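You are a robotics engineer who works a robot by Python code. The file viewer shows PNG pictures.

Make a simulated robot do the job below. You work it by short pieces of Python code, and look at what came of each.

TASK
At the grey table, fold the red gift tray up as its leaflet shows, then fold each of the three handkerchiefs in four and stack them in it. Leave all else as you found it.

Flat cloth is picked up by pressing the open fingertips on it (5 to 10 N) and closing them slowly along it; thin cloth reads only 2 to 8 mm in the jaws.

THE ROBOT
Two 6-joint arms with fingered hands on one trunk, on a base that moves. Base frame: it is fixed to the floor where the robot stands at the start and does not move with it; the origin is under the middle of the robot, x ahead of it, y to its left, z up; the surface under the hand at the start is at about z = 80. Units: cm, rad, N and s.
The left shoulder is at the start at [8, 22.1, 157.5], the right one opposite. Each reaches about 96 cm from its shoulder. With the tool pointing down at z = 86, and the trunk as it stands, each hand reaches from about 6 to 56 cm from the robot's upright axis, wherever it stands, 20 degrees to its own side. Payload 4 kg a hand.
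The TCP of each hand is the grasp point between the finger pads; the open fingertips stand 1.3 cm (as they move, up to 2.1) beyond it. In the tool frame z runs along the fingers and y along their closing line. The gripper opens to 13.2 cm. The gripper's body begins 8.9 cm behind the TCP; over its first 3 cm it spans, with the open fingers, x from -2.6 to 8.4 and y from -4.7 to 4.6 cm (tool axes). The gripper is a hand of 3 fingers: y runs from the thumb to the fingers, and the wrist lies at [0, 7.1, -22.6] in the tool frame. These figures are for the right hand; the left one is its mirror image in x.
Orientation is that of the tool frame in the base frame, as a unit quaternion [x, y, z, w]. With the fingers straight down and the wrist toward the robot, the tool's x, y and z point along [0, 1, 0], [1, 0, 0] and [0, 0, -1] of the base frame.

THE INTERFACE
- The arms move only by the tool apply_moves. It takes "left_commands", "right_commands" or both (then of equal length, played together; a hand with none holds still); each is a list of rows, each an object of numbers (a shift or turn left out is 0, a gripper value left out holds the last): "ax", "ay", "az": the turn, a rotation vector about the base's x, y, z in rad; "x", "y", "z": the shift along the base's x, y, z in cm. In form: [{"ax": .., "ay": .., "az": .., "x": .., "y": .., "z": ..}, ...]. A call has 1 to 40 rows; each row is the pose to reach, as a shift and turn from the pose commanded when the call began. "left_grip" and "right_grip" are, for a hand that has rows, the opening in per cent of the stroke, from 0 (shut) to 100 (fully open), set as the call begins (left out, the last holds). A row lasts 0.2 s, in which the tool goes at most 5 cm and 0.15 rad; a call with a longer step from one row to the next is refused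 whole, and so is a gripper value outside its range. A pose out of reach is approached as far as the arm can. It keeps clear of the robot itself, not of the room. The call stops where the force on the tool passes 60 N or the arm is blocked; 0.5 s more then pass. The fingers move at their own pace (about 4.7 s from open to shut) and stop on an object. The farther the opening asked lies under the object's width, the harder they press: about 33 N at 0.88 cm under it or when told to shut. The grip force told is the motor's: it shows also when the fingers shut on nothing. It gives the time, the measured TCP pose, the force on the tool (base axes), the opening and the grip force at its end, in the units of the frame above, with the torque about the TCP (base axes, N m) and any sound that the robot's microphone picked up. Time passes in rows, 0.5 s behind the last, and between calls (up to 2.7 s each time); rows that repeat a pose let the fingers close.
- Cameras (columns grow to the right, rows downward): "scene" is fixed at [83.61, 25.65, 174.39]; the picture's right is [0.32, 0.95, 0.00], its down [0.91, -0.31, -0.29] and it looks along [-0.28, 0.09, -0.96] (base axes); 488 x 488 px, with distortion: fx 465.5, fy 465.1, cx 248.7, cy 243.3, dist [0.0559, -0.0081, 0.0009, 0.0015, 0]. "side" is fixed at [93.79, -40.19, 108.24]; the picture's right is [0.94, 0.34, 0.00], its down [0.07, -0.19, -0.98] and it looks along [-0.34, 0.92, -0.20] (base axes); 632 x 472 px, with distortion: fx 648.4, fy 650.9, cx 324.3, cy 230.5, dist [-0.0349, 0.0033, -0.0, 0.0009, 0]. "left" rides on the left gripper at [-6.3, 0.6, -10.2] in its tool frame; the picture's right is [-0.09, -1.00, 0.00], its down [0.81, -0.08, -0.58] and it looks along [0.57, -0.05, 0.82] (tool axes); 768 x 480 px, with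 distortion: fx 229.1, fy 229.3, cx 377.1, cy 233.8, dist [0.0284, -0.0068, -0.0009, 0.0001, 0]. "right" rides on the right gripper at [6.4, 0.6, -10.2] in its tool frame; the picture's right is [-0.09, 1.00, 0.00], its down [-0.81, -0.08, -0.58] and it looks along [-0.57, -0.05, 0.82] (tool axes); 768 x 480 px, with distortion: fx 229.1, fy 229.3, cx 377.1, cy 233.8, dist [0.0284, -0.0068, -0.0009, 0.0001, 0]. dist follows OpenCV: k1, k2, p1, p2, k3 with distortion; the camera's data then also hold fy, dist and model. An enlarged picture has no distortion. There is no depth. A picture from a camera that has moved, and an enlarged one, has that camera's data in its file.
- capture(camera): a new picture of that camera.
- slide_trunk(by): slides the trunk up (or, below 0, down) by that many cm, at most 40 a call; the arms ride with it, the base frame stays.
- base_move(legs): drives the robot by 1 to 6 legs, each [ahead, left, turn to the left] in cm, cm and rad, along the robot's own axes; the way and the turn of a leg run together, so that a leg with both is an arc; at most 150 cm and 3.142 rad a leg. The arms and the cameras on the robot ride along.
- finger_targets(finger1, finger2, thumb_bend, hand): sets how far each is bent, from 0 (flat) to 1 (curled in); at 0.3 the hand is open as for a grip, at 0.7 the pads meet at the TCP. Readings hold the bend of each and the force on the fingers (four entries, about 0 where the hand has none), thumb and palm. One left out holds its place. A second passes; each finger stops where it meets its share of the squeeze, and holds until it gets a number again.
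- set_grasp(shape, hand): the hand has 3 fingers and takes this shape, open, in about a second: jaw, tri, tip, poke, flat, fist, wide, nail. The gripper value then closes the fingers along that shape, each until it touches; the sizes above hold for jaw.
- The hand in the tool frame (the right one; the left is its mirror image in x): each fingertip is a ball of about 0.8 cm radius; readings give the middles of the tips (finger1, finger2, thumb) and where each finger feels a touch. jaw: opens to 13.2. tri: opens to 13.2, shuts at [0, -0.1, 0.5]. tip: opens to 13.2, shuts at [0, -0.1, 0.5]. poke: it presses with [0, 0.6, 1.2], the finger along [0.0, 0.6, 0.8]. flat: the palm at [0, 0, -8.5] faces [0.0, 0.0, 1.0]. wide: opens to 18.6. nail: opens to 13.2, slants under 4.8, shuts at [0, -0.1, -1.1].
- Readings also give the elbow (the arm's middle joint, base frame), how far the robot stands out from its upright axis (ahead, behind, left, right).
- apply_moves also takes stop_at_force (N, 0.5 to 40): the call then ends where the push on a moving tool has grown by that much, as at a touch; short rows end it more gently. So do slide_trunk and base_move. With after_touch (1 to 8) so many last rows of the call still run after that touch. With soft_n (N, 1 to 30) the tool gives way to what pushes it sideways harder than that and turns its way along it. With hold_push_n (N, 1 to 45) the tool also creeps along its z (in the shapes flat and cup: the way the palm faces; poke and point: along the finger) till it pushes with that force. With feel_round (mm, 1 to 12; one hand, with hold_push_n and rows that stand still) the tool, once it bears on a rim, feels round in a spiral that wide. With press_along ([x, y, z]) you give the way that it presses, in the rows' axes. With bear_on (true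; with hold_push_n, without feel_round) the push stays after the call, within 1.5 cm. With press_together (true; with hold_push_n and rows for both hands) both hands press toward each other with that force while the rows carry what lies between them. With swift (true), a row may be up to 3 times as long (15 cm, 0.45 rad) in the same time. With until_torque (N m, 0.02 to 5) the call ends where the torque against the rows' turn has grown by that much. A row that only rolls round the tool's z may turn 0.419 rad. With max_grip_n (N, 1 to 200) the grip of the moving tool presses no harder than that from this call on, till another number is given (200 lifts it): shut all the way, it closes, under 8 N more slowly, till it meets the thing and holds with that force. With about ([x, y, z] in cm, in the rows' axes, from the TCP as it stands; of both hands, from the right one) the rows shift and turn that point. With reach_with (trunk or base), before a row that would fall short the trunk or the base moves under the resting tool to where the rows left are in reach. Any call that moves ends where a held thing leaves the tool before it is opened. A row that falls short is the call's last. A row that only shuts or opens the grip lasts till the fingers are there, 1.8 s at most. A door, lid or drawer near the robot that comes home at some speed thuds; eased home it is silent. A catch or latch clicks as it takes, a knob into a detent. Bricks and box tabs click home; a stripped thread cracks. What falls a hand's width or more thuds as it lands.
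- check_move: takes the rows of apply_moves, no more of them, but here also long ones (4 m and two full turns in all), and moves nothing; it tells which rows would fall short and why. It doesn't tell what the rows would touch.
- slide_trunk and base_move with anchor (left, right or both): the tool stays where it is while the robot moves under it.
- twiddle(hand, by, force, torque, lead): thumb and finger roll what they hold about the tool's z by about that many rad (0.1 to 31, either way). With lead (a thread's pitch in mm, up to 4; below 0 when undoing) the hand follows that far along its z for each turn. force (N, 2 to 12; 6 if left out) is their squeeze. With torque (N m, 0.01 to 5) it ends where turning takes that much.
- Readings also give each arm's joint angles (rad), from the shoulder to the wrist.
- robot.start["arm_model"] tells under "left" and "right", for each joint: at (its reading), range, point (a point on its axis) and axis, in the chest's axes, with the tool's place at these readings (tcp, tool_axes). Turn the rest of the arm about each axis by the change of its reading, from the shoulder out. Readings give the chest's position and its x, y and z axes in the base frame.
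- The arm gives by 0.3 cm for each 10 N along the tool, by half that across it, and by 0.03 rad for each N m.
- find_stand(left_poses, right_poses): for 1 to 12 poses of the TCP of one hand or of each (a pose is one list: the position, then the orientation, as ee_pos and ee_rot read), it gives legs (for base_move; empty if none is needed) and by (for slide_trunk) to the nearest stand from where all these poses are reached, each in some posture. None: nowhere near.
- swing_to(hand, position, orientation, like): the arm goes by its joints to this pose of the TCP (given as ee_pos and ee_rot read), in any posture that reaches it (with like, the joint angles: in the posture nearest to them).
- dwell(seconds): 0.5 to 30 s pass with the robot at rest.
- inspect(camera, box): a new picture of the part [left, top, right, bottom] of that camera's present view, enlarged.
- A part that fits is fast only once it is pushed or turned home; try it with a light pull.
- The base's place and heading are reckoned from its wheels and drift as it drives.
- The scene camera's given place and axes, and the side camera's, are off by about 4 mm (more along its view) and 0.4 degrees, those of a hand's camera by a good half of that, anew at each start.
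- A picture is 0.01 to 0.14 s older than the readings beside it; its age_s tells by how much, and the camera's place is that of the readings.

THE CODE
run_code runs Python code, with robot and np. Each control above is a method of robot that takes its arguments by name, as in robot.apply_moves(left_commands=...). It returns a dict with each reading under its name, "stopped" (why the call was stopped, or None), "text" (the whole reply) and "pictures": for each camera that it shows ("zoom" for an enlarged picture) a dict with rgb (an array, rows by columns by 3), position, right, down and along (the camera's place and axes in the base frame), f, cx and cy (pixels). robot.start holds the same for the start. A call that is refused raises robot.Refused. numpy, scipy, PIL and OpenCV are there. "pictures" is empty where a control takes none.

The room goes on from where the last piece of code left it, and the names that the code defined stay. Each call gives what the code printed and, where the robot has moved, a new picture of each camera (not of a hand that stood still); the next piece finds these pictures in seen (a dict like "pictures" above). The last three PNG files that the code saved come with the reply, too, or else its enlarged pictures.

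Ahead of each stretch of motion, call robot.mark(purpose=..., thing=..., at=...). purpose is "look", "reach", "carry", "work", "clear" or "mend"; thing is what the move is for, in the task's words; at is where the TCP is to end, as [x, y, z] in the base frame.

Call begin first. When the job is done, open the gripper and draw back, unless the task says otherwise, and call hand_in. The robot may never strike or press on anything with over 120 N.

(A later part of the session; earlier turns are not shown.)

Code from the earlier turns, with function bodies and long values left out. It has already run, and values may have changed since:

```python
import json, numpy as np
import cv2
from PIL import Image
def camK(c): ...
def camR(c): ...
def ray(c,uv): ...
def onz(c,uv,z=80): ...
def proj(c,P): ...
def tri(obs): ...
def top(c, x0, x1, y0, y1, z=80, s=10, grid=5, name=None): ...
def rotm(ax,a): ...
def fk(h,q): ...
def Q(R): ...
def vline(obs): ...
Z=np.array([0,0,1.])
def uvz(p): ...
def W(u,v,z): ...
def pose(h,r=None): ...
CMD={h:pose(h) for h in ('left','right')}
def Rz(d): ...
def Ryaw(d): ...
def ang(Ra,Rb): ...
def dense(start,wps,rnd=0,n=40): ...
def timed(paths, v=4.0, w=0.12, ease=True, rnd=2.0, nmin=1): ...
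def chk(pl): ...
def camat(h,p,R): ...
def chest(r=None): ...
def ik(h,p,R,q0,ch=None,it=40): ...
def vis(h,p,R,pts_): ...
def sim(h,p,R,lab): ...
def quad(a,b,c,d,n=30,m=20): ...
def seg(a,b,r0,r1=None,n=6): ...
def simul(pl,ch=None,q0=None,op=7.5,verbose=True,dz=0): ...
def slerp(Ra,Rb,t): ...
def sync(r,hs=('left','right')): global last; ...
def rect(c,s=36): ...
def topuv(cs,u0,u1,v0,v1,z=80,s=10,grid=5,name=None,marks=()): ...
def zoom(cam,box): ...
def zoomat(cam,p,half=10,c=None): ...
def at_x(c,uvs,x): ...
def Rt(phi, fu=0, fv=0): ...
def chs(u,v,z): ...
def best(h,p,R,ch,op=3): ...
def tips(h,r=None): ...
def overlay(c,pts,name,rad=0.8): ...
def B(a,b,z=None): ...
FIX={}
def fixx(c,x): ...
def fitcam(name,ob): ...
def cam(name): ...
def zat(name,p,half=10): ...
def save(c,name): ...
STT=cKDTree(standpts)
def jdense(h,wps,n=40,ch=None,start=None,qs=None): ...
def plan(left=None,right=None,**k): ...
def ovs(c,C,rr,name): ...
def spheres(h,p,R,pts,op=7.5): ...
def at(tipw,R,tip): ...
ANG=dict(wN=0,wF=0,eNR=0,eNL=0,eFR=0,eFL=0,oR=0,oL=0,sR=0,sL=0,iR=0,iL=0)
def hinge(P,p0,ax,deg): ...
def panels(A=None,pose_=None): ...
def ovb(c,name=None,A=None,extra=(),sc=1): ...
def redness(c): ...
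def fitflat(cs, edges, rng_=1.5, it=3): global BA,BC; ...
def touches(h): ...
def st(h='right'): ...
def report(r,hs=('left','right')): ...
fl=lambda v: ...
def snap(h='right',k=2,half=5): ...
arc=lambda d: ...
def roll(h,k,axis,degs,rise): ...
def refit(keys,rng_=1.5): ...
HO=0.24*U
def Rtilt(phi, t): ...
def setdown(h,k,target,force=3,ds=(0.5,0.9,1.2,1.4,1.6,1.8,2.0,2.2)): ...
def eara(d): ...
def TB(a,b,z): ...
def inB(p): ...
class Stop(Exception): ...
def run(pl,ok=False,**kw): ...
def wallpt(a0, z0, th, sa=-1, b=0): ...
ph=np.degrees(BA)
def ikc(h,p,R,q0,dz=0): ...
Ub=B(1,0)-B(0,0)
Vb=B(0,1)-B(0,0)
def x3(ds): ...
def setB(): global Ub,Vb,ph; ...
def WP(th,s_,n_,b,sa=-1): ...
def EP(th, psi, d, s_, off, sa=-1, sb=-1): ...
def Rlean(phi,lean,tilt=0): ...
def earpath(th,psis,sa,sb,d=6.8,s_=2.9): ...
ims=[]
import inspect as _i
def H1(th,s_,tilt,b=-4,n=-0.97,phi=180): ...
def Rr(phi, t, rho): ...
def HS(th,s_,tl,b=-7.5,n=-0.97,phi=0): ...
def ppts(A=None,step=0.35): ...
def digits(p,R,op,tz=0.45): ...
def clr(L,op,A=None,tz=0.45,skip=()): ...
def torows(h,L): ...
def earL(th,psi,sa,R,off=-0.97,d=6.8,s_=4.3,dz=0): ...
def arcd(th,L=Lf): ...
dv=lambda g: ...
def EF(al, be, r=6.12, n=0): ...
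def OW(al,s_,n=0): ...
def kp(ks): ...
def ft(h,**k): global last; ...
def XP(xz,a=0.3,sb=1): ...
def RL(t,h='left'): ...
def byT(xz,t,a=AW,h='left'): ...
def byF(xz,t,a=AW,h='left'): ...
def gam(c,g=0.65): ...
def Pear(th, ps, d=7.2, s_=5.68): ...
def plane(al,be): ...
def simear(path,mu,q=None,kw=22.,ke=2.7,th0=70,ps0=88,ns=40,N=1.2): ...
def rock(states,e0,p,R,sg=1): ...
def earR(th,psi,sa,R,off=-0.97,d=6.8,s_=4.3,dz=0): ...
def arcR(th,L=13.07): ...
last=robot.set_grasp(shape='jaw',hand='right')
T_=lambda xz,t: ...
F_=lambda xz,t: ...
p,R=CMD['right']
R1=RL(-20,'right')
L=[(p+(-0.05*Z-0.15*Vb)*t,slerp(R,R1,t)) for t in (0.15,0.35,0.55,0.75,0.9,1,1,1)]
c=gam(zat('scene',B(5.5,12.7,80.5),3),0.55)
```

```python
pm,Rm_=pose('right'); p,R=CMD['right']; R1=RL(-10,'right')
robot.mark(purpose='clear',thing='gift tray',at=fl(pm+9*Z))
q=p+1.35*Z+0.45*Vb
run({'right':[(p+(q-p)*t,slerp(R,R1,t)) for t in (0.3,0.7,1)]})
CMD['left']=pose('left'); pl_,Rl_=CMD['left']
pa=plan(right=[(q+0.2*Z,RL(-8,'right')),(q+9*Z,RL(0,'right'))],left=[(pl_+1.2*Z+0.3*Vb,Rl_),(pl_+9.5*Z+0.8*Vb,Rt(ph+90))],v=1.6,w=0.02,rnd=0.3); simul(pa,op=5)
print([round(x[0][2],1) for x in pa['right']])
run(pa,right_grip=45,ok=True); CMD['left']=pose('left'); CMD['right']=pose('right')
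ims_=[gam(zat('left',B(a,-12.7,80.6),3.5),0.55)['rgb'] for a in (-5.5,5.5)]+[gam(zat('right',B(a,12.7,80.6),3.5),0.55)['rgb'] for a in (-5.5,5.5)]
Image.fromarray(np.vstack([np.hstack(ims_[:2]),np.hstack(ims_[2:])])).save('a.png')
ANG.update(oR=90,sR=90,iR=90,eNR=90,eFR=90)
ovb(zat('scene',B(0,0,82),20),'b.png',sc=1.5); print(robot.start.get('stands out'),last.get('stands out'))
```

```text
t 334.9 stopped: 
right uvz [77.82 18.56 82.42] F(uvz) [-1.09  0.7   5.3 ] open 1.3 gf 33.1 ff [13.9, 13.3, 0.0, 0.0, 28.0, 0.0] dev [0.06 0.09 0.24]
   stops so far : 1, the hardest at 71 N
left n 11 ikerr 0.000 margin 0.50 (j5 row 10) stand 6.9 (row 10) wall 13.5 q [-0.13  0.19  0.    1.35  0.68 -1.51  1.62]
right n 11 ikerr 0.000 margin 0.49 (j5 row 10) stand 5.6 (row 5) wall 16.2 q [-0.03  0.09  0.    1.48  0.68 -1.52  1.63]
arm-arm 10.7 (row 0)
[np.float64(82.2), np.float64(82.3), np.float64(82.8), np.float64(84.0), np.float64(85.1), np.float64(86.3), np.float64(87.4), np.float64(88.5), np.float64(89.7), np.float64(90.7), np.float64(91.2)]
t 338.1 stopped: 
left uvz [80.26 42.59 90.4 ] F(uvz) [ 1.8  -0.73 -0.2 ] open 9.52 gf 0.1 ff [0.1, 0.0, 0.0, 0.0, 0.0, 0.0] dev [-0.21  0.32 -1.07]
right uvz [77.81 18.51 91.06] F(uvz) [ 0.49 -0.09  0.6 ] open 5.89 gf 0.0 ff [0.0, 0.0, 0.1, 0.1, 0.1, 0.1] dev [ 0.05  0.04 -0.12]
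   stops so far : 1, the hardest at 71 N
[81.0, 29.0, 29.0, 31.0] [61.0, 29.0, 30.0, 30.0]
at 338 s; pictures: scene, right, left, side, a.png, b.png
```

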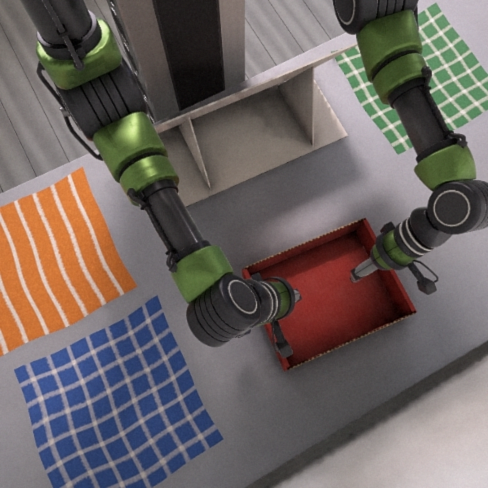

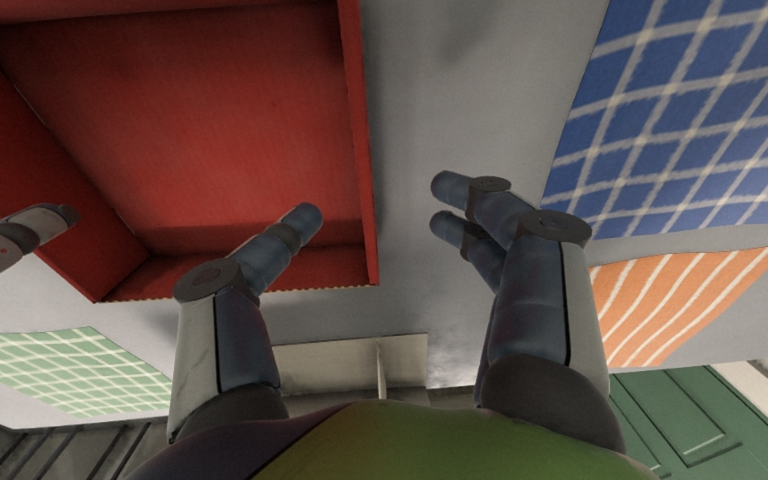

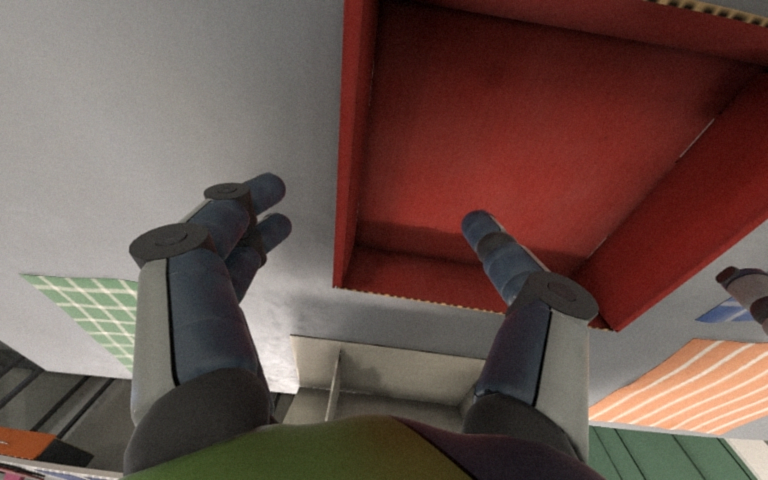

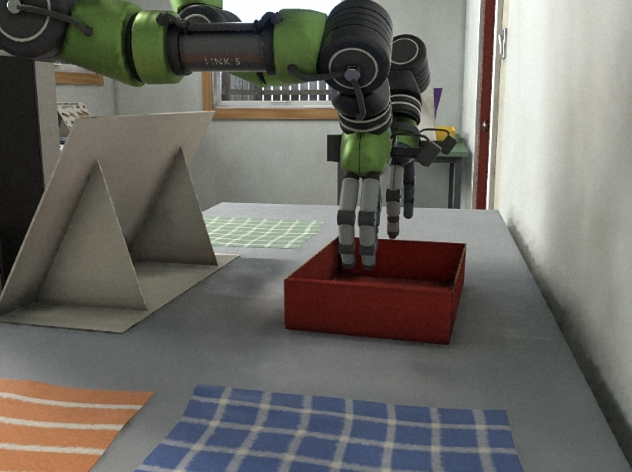

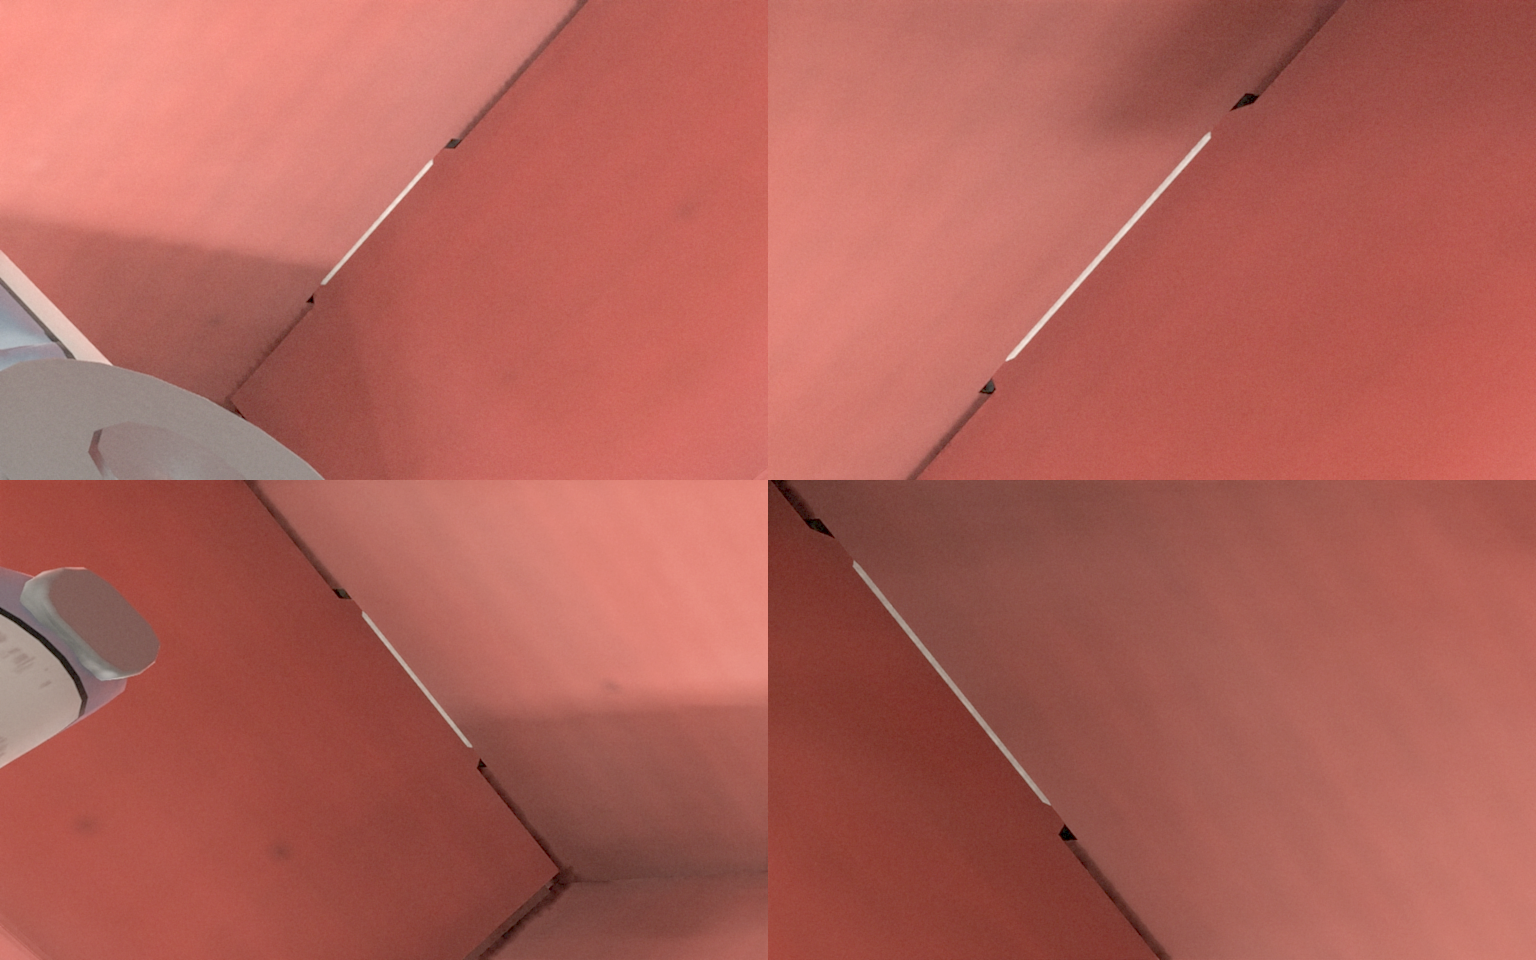

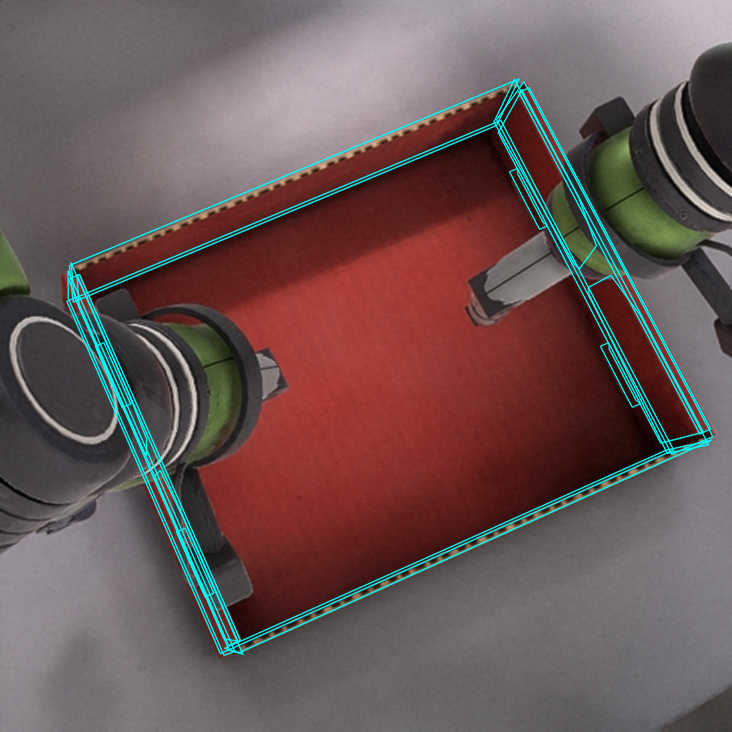

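```python
cs=cam('scene'); cz=[zat('scene',W(u,v,80),17) for u,v in ((77,-13),(43,-13))]
topuv([cs]+cz,20,104,-36,24,z=80.1,s=12,grid=5,name='a.png')
sp=robot.start['pictures']; Image.fromarray(np.vstack([sp['left']['rgb'],sp['right']['rgb']])).save('b.png')
Image.fromarray(gam(zat('side',W(60,-13,80),22),0.8)['rgb']).resize((1264,944)).save('c.png')
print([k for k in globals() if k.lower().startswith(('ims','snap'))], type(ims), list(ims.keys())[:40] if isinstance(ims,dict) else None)
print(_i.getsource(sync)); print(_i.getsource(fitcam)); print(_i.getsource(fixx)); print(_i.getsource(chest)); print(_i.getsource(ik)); print(FIX)
```

```text
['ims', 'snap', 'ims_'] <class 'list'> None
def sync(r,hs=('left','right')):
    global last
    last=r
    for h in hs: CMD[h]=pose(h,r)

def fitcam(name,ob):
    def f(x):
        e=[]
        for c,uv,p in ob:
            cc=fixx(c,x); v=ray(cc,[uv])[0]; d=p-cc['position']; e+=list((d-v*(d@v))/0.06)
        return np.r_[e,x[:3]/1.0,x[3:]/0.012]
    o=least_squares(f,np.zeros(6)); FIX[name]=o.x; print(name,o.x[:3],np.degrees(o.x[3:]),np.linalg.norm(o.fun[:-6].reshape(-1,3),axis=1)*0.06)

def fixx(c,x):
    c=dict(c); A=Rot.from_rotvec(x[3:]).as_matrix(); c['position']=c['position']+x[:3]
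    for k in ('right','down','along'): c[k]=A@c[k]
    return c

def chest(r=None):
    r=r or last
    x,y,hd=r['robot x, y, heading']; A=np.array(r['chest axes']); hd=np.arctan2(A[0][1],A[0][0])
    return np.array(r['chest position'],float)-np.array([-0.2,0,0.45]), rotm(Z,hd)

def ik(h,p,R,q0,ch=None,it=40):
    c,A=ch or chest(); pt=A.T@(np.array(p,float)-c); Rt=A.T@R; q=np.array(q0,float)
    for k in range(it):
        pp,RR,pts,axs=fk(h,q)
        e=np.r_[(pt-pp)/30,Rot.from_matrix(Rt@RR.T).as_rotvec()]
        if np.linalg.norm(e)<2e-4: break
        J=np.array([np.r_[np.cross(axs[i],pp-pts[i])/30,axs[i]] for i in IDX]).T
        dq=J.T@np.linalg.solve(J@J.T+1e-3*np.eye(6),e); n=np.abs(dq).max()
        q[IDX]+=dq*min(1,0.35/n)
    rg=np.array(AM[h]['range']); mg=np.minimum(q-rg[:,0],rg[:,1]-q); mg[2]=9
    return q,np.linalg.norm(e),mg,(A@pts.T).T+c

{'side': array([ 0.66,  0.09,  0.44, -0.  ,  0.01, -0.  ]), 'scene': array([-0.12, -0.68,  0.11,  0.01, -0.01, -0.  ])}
at 338 s; pictures: a.png, b.png, c.png
```

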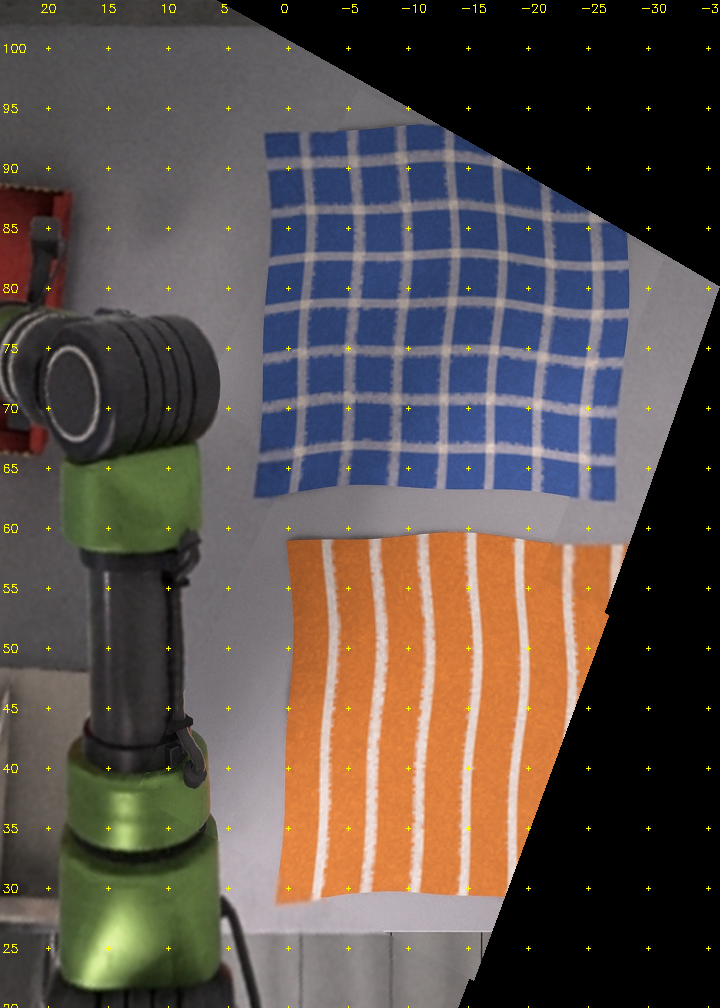

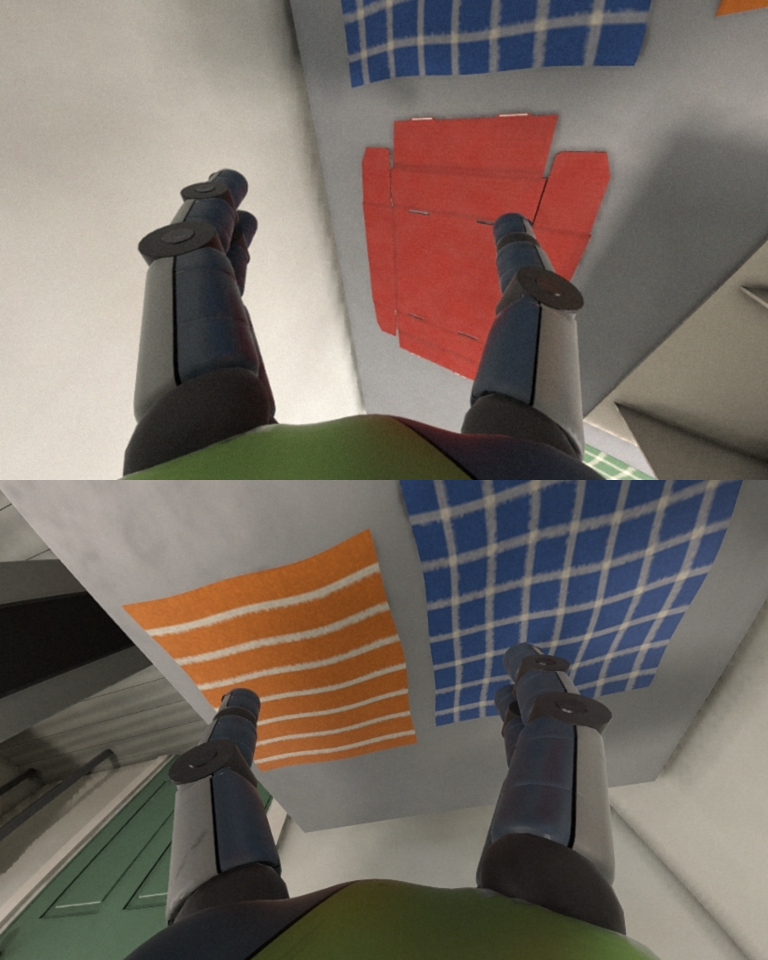

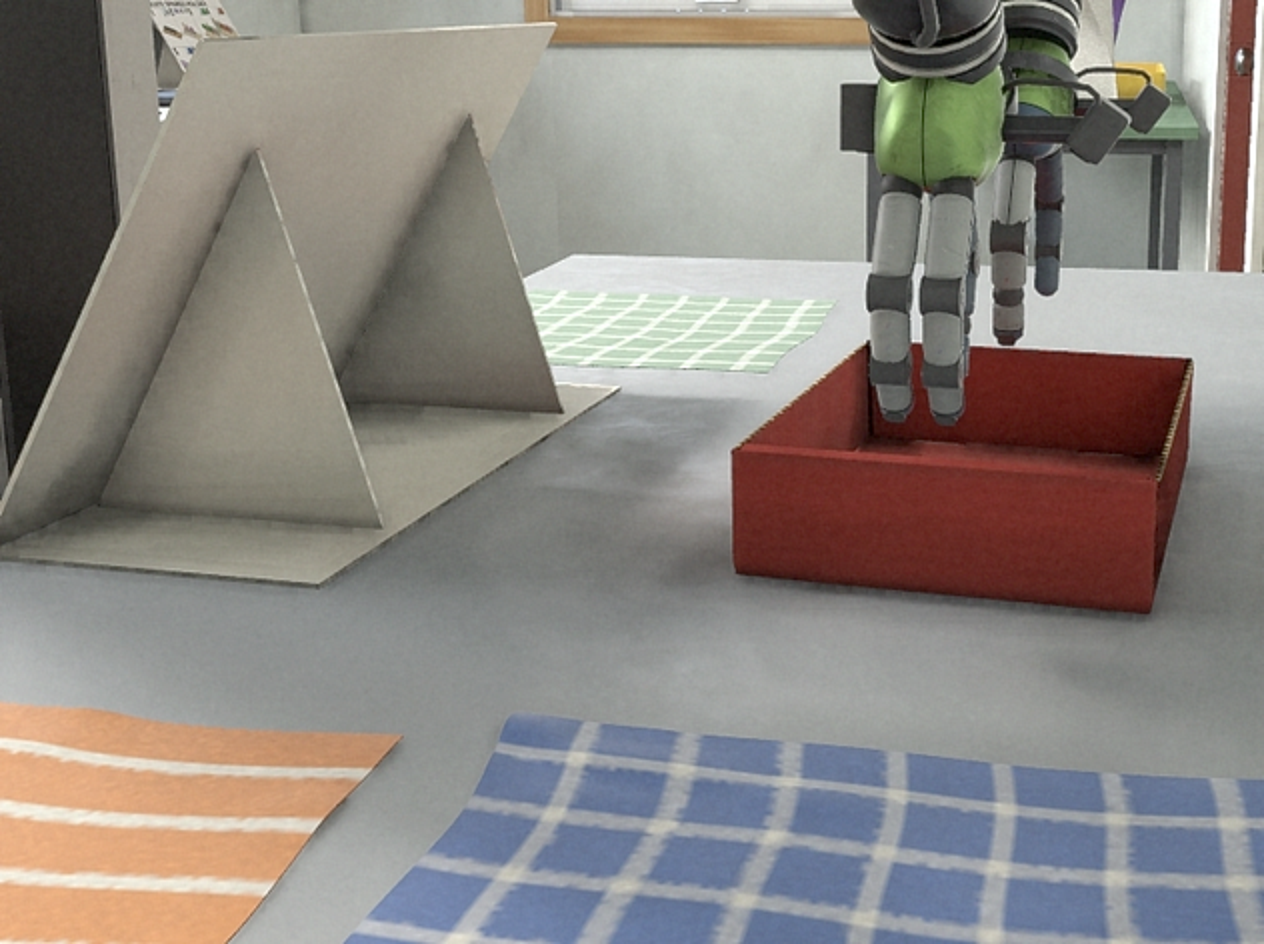

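```python
_spheres=spheres
def spheres(h,p,R,pts,op=7.5):
    C,rr=_spheres(h,p,R,pts,op); sg=1 if h=='right' else -1
    return np.vstack([C,p+R@np.array([-3*sg,0,-12.0])]),np.r_[rr,1.7]
c0,A0=chest(); b0=np.array(last['robot x, y, heading']); print(uvz(c0),uvz(np.r_[b0[:2],0]))
def chs(u,v,dz=0,dh=0):
    off=c0-np.r_[b0[:2],0]; return (W(u,v,0)+rotm(Z,np.radians(dh))@off+dz*Z,rotm(Z,np.radians(dh))@A0)
def ev(h,p,R,ch,op=4):
    sg=1 if h=='left' else -1; yaw=np.degrees(np.arctan2(R[:,1]@ch[1][:,1],R[:,1]@ch[1][:,0]))
    q,e,mg,pts=ik(h,p,R,[0,0.3,0,1.0,0.5*np.sin(np.radians(yaw*sg)),-1.6,np.radians(yaw*sg)],ch); C,rr=spheres(h,p,R,pts,op)
    return (C,rr),'%s[e%.2f j4 %.2f mg %.2f(j%d) cl %.0f]'%(h[0],e,q[3],mg.min(),mg.argmin(),(STT.query(C)[0]-rr).min())
def ev2(nm,pl_,pr_,ch,op=4):
    (C1,r1),s1=ev('left',*pl_,ch,op);(C2,r2),s2=ev('right',*pr_,ch,op)
    print('  ',nm,s1,s2,'aa %.1f'%(np.linalg.norm(C1[:,None]-C2[None],axis=2)-r1[:,None]-r2[None]).min())
for v,dz in ((-5,0),(-5,-4),(-5,-7)):
    ch=chs(28.5,v,dz); print(v,dz)
    for nm,u,z,fu in (('pick',77.9,81.3,0),('up',80,89,15),('top',86,95,25),('end',72.5,82.5,25),('wipe',68,82.5,25)):
        ev2(nm,(W(u,-0.7,z),Rt(0,fu)),(W(u,-25.5,z),Rt(0,fu)),ch)
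for v,dz in ((10,0),(10,-4),(4,-4),(14,-2)):
    ch=chs(28.5,v,dz); print(v,dz)
    for nm,vv,z,fv in (('pick2',-12.7,81.4,0),('pick2b',1,81.4,0),('top',1,102,0),('over',43,95,0),('end',30,83.5,20),('end+',36,83.5,-20)):
        ev2(nm,(W(84.5,vv,z),Rt(90,-6,fv)),(W(73.5,vv,z),Rt(-90,10,fv)),ch)
```

```text
[ 29.01  33.31 154.61] [28.51 33.37  0.  ]
-5 0
   pick l[e0.00 j4 0.36 mg 0.33(j3) cl 20] r[e0.00 j4 0.69 mg 0.20(j5) cl 37] aa 6.8
   up l[e0.00 j4 1.21 mg 0.15(j5) cl 9] r[e0.00 j4 1.33 mg 0.08(j5) cl 35] aa 6.8
   top l[e0.00 j4 1.34 mg 0.15(j5) cl 10] r[e0.00 j4 1.45 mg 0.10(j5) cl 35] aa 6.8
   end l[e0.00 j4 1.33 mg 0.46(j5) cl 3] r[e0.00 j4 1.45 mg 0.41(j5) cl 36] aa 6.8
   wipe l[e0.00 j4 1.45 mg 0.46(j5) cl 1] r[e0.00 j4 1.56 mg 0.42(j5) cl 36] aa 6.8
-5 -4
   pick l[e0.00 j4 0.79 mg 0.13(j5) cl 12] r[e0.00 j4 0.95 mg 0.02(j5) cl 35] aa 6.8
   up l[e0.00 j4 1.36 mg 0.02(j5) cl 5] r[e0.00 j4 1.46 mg -0.04(j5) cl 34] aa 6.8
   top l[e0.00 j4 1.45 mg 0.04(j5) cl 6] r[e0.00 j4 1.56 mg -0.02(j5) cl 34] aa 6.8
   end l[e0.00 j4 1.49 mg 0.33(j5) cl -0] r[e0.00 j4 1.60 mg 0.29(j5) cl 35] aa 6.8
   wipe l[e0.00 j4 1.60 mg 0.34(j5) cl -1] r[e0.00 j4 1.70 mg 0.30(j5) cl 36] aa 6.8
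-5 -7
   pick l[e0.00 j4 0.96 mg 0.01(j5) cl 8] r[e0.00 j4 1.10 mg -0.08(j5) cl 34] aa 6.8
   up l[e0.00 j4 1.45 mg -0.06(j5) cl 2] r[e0.00 j4 1.55 mg -0.13(j5) cl 33] aa 6.8
   top l[e0.00 j4 1.53 mg -0.05(j5) cl 4] r[e0.00 j4 1.63 mg -0.10(j5) cl 34] aa 6.8
   end l[e0.00 j4 1.59 mg 0.24(j5) cl -3] r[e0.00 j4 1.70 mg 0.20(j5) cl 35] aa 6.8
   wipe l[e0.00 j4 1.70 mg 0.25(j5) cl -2] r[e0.00 j4 1.80 mg 0.21(j5) cl 36] aa 6.8
10 0
   pick2 l[e0.29 j4 0.51 mg 0.48(j3) cl 23] r[e0.00 j4 1.32 mg 0.64(j5) cl 22] aa 0.7
   pick2b l[e0.11 j4 0.46 mg 0.42(j3) cl 24] r[e0.00 j4 1.32 mg 0.89(j5) cl 20] aa 0.7
   top l[e0.00 j4 1.22 mg 0.54(j5) cl 15] r[e0.00 j4 1.98 mg 0.41(j5) cl 22] aa 0.7
   over l[e0.00 j4 1.12 mg 0.18(j5) cl 12] r[e0.00 j4 0.71 mg 0.68(j3) cl 15] aa -1.9
   end l[e0.00 j4 0.78 mg 0.73(j5) cl 14] r[e0.00 j4 0.86 mg 0.82(j3) cl 11] aa 0.7
   end+ l[e0.08 j4 0.50 mg 0.40(j5) cl 21] r[e0.15 j4 0.45 mg 0.42(j3) cl 16] aa 0.7
10 -4
   pick2 l[e0.22 j4 -0.10 mg -0.13(j3) cl 20] r[e0.00 j4 1.48 mg 0.54(j5) cl 21] aa 0.7
   pick2b l[e0.02 j4 0.11 mg 0.07(j3) cl 20] r[e0.00 j4 1.48 mg 0.80(j5) cl 20] aa 0.7
   top l[e0.00 j4 1.32 mg 0.46(j5) cl 12] r[e0.00 j4 2.07 mg 0.32(j5) cl 20] aa 0.7
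   over l[e0.00 j4 1.25 mg 0.08(j5) cl 9] r[e0.00 j4 0.91 mg 0.68(j6) cl 12] aa -2.9
   end l[e0.00 j4 1.01 mg 0.58(j5) cl 9] r[e0.00 j4 1.08 mg 1.05(j3) cl 11] aa 0.7
   end+ l[e0.00 j4 0.38 mg 0.35(j3) cl 17] r[e0.08 j4 0.00 mg -0.03(j3) cl 13] aa 0.7
4 -4
   pick2 l[e0.12 j4 -0.11 mg -0.14(j3) cl 21] r[e0.00 j4 1.50 mg 0.65(j5) cl 26] aa 0.7
   pick2b l[e0.00 j4 0.59 mg 0.56(j3) cl 15] r[e0.00 j4 1.44 mg 0.90(j5) cl 24] aa 0.7
   top l[e0.00 j4 1.42 mg 0.36(j5) cl 10] r[e0.00 j4 2.03 mg 0.40(j5) cl 25] aa 0.7
   over l[e0.00 j4 1.14 mg 0.06(j5) cl 11] r[e0.00 j4 0.21 mg 0.18(j3) cl 20] aa -4.5
   end l[e0.00 j4 1.01 mg 0.54(j5) cl 9] r[e0.00 j4 0.87 mg 0.84(j3) cl 13] aa 0.7
   end+ l[e0.05 j4 -0.07 mg -0.10(j3) cl 18] r[e0.20 j4 0.52 mg 0.49(j3) cl 15] aa 0.7
14 -2
   pick2 l[e0.35 j4 -0.06 mg -0.10(j3) cl 21] r[e0.00 j4 1.37 mg 0.52(j5) cl 18] aa 0.7
   pick2b l[e0.10 j4 0.53 mg 0.49(j3) cl 22] r[e0.00 j4 1.42 mg 0.77(j5) cl 17] aa 0.7
   top l[e0.00 j4 1.17 mg 0.57(j5) cl 15] r[e0.00 j4 2.05 mg 0.30(j5) cl 18] aa 0.7
   over l[e0.00 j4 1.25 mg 0.16(j5) cl 10] r[e0.00 j4 1.04 mg 0.72(j6) cl 11] aa -1.3
   end l[e0.00 j4 0.88 mg 0.68(j5) cl 11] r[e0.00 j4 1.09 mg 1.06(j3) cl 9] aa 0.7
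   end+ l[e0.01 j4 0.21 mg 0.18(j3) cl 20] r[e0.03 j4 -0.02 mg -0.06(j3) cl 14] aa 0.7
at 338 s; pictures: none, as the robot has not moved
```

```python
def ck2(nm,pl_,pr_,n=10):
    pl={'left':[(CMD['left'][0]+(pl_[0]-CMD['left'][0])*t,slerp(CMD['left'][1],pl_[1],t)) for t in np.linspace(0,1,n+1)[1:]],'right':[(CMD['right'][0]+(pr_[0]-CMD['right'][0])*t,slerp(CMD['right'][1],pr_[1],t)) for t in np.linspace(0,1,n+1)[1:]]}
    r=chk(pl); ev2(nm,pl_,pr_,chest()); print('       ',[v[:170] for k,v in r.items() if 'short' in k])
def Rb2(phi,fa=0,fb=0): return rotm(Ub,np.radians(fb))@rotm(Vb,-np.radians(fa))@Rt(ph+phi)
for sp,l1,l2 in ((11.5,-5,9),(11.5,-3,14),(12,0,18)):
    for nm,b,z,fb in (('over',10,95,0),('end',-2.5,83,15)):
        ck2('Q %s %s'%(nm,(sp,l1,l2)),(TB(sp/2,b,z),Rb2(90,l1,fb)),(TB(-sp/2,b,z),Rb2(-90,l2,fb)))
for y,l in ((0,18),(15,7),(15,12),(0,23)):
    ck2('P0 %s'%((y,l),),(TB(-2,5.75,83),Rb2(y,8,-l)),(TB(-2,-5.75,83),Rb2(y,8,l)))
```

```text
Q over (11.5, -5, 9) l[e0.00 j4 1.17 mg 0.41(j5) cl 12] r[e0.00 j4 1.54 mg 0.86(j6) cl 6] aa 0.7
        []
   Q end (11.5, -5, 9) l[e0.06 j4 0.53 mg 0.49(j3) cl 23] r[e0.00 j4 1.31 mg 0.98(j5) cl 1] aa 0.7
        ['row 9, 10 (row 9: the arm is stretched; short by 0.4 cm and 0.0 rad; the last pose is in reach with the trunk moved by -15.0 cm; with reach_with the robot looks for a pla']
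   Q over (11.5, -3, 14) l[e0.00 j4 1.21 mg 0.43(j5) cl 11] r[e0.00 j4 1.58 mg 0.86(j6) cl 5] aa 1.4
        []
   Q end (11.5, -3, 14) l[e0.06 j4 0.17 mg 0.14(j3) cl 18] r[e0.00 j4 1.34 mg 1.06(j1) cl -0] aa 1.4
        ['row 10 (row 10: the arm is stretched; short by 1.4 cm and 0.017 rad; the last pose is in reach with the trunk moved by -15.0 cm; with reach_with the robot looks for a pla']
   Q over (12, 0, 18) l[e0.00 j4 1.25 mg 0.46(j5) cl 10] r[e0.00 j4 1.61 mg 0.86(j6) cl 5] aa 2.1
        []
   Q end (12, 0, 18) l[e0.02 j4 0.10 mg 0.07(j3) cl 20] r[e0.00 j4 1.37 mg 1.02(j1) cl -1] aa 2.1
        ['row 10 (row 10: the arm is stretched; short by 0.7 cm and 0.0 rad; the last pose is in reach with the trunk moved by -10.0 cm; with reach_with the robot looks for a place']
   P0 (0, 18) l[e0.00 j4 0.90 mg 0.26(j5) cl 9] r[e0.00 j4 1.03 mg 0.28(j5) cl 8] aa 1.0
        []
   P0 (15, 7) l[e0.00 j4 0.94 mg 0.28(j5) cl 9] r[e0.00 j4 1.00 mg 0.22(j5) cl 9] aa 0.2
        []
   P0 (15, 12) l[e0.00 j4 0.93 mg 0.28(j5) cl 9] r[e0.00 j4 1.03 mg 0.24(j5) cl 8] aa 1.1
        []
   P0 (0, 23) l[e0.00 j4 0.87 mg 0.27(j5) cl 10] r[e0.00 j4 1.02 mg 0.29(j5) cl 8] aa 3.2
        []
at 338 s; pictures: scene, side
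```

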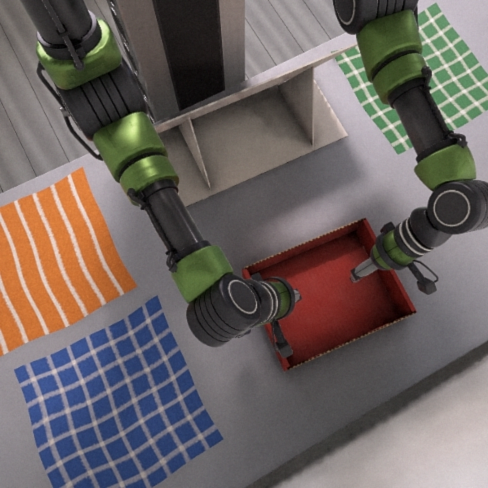

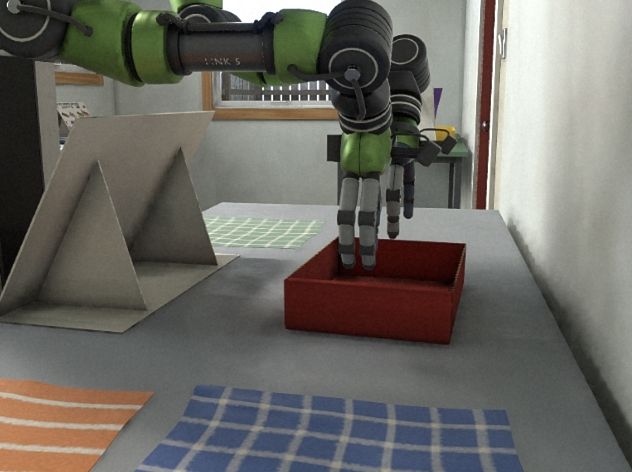

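```python
robot.mark(purpose='reach',thing='blue checked handkerchief',at=fl(W(77.8,-25,81.3)))
r=robot.base_move(legs=[[0.3,-41,0]]); sync(r); report(r); print(r['robot x, y, heading'],uvz(np.r_[r['robot x, y, heading'][:2],0]))
FIX0={k:v.copy() for k,v in FIX.items()}
ims_=[]
for nm in ('scene','side'):
    for h in ('left','right'):
        try:
            c=zat(nm,tips(h).mean(0),8); im=ovb(c,None,extra=tips(h)); ims_.append(cv2.resize(im,(632,int(632*im.shape[0]/im.shape[1])))[:472] if nm=='side' else cv2.resize(im,(632,632))[80:552])
        except Exception as e: print(nm,h,e); ims_.append(np.zeros((472,632,3),np.uint8))
Image.fromarray(np.vstack([np.hstack(ims_[:2]),np.hstack(ims_[2:])])).save('a.png')
```

```text
t 340.9 stopped: 
left uvz [80.06  0.95 90.38] F(uvz) [ 1.43 -1.07  0.2 ] open 9.52 gf 0.0 ff [0.1, 0.1, 0.0, 0.0, 0.0, 0.0] dev [0. 0. 0.]
right uvz [ 77.41 -23.11  91.1 ] F(uvz) [-0.04 -0.2   1.  ] open 5.89 gf 0.0 ff [0.0, 0.0, 0.0, 0.0, 0.1, 0.0] dev [0. 0. 0.]
   stops so far : 1, the hardest at 71 N
[28.82, -3.24, 0.153] [27.81 -8.24  0.  ]
at 341 s; pictures: scene, right, left, side, a.png
```

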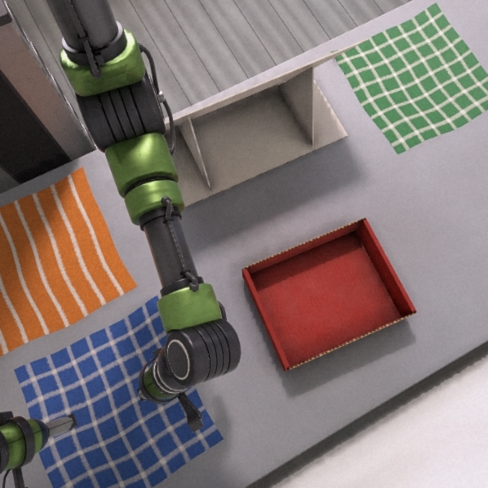

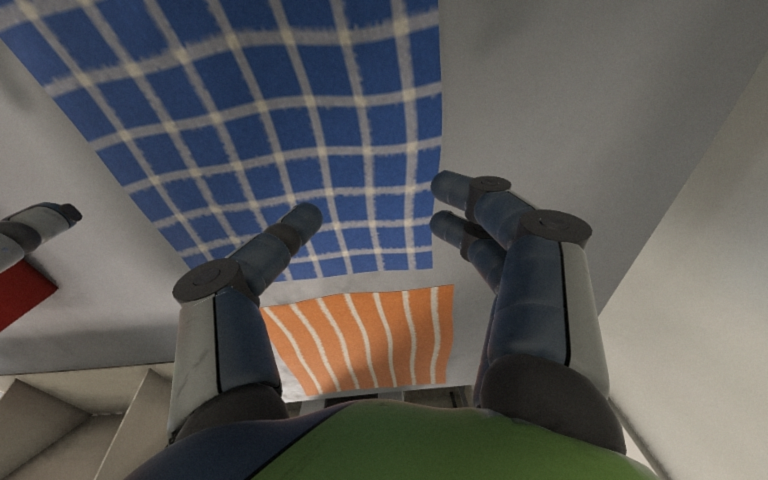

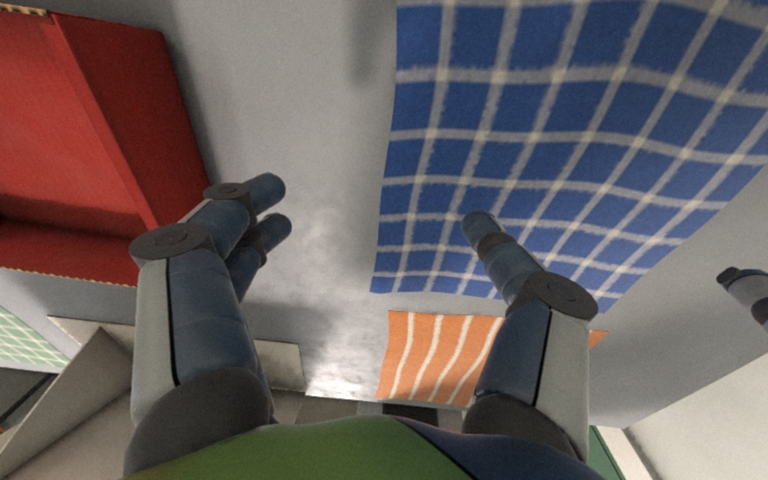

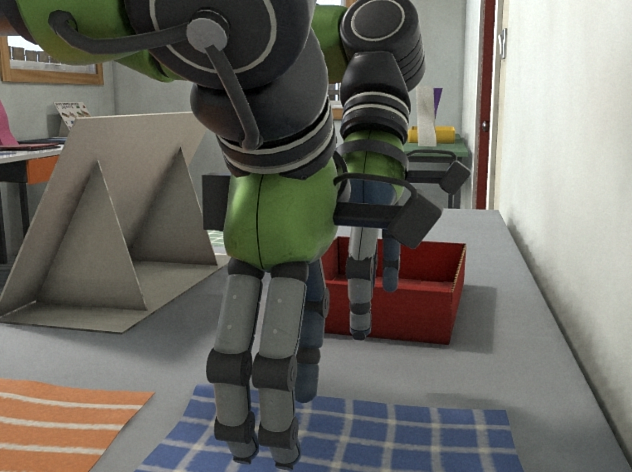

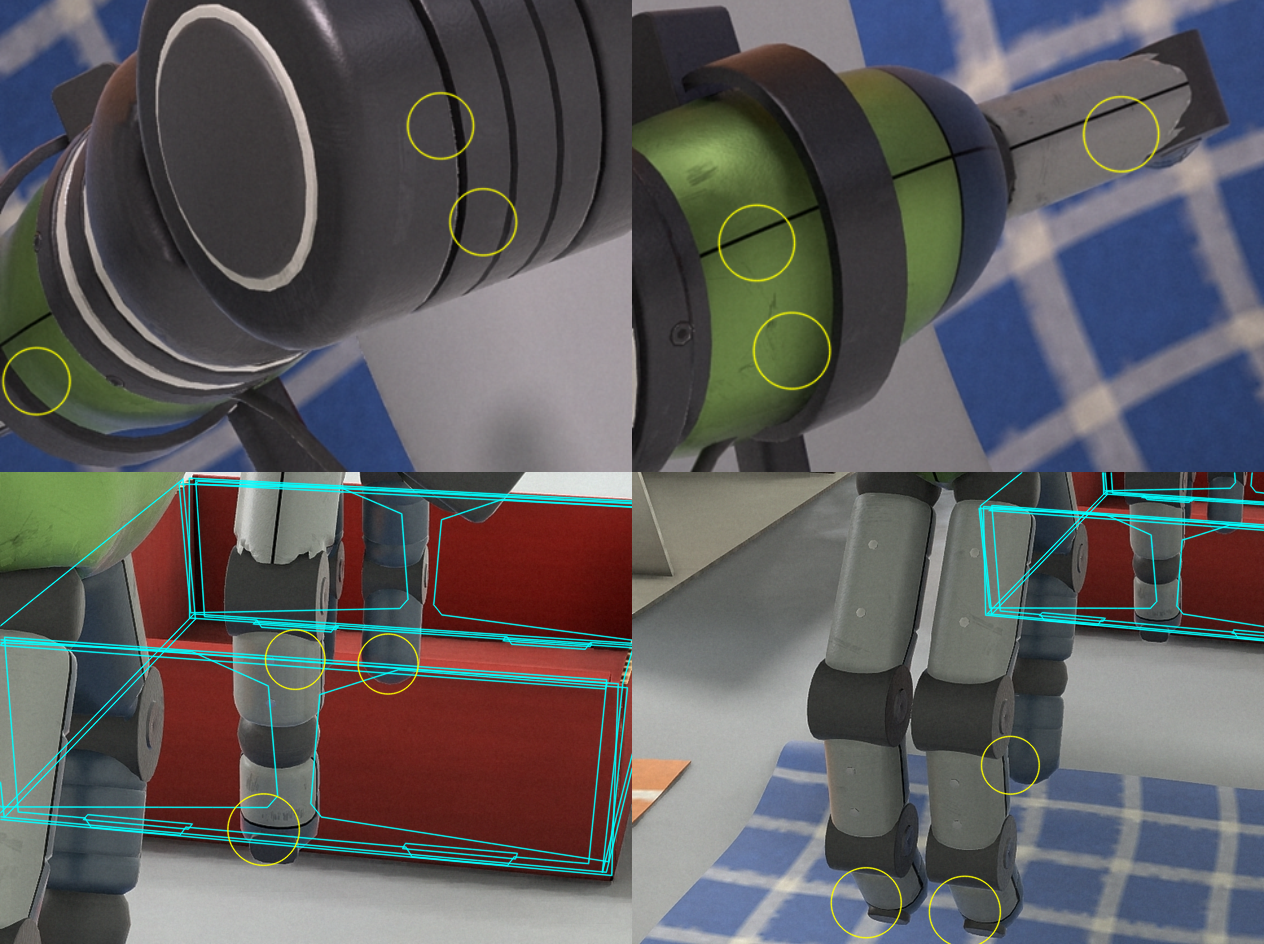

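```python
cl=cam('left'); cr=cam('right'); cs=cam('scene')
ims_=[]
for c in (cl,cr,cs):
    topuv(c,56,98,-34,8,z=80.1,s=12,grid=5,name='t.png'); ims_.append(np.array(Image.open('t.png')))
import os; os.remove('t.png')
Image.fromarray(np.hstack(ims_)).save('a.png')
ch=chest()
for u in (77.9,):
    ev2('pick',(W(u,-1.2,81.3),Rt(0)),(W(u,-25.5,81.3),Rt(0)),ch)
```

```text
pick l[e0.00 j4 0.48 mg 0.32(j5) cl 19] r[e0.00 j4 0.63 mg 0.23(j5) cl 39] aa 6.3
at 341 s; pictures: a.png
```

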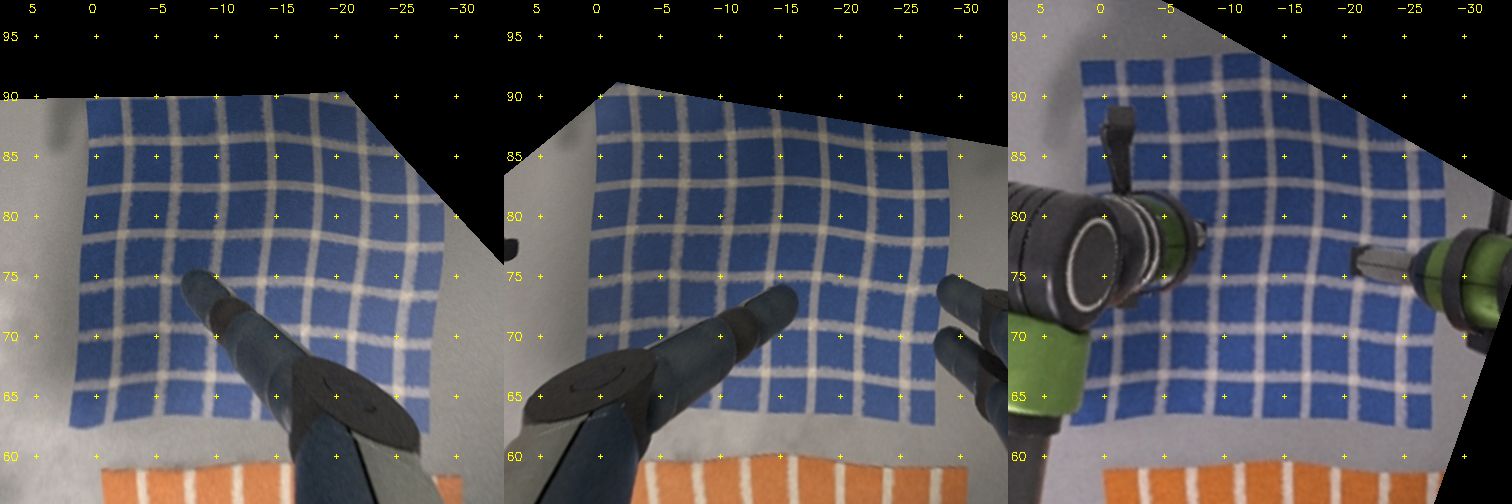

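```python
import inspect as _i
print(st('left')); print(st('right'))
```

```text
   tips [[81.65, 6.38, 90.3], [79.16, 6.52, 90.27], [79.69, -4.69, 89.59]] touch [] other F [-0.04 -0.2   1.  ]
None
   tips [[78.27, -26.87, 90.73], [75.93, -26.77, 90.68], [77.65, -19.25, 90.62]] touch [] other F [ 1.43 -1.07  0.2 ]
None
at 341 s; pictures: none, as the robot has not moved
```

```python
cs=cam('scene'); sd=cam('side'); cl=cam('left'); cr=cam('right')
im=np.zeros((488+480,768*2,3),np.uint8)
im[:488,:488]=cs['rgb']; im[:472,768:768+632]=sd['rgb']; im[488:,:768]=cl['rgb']; im[488:,768:]=cr['rgb']
Image.fromarray(im).save('all.png')
topuv(cs,20,105,-40,60,s=9,name='top.png')
```

```text
at 341 s; pictures: all.png, top.png
```

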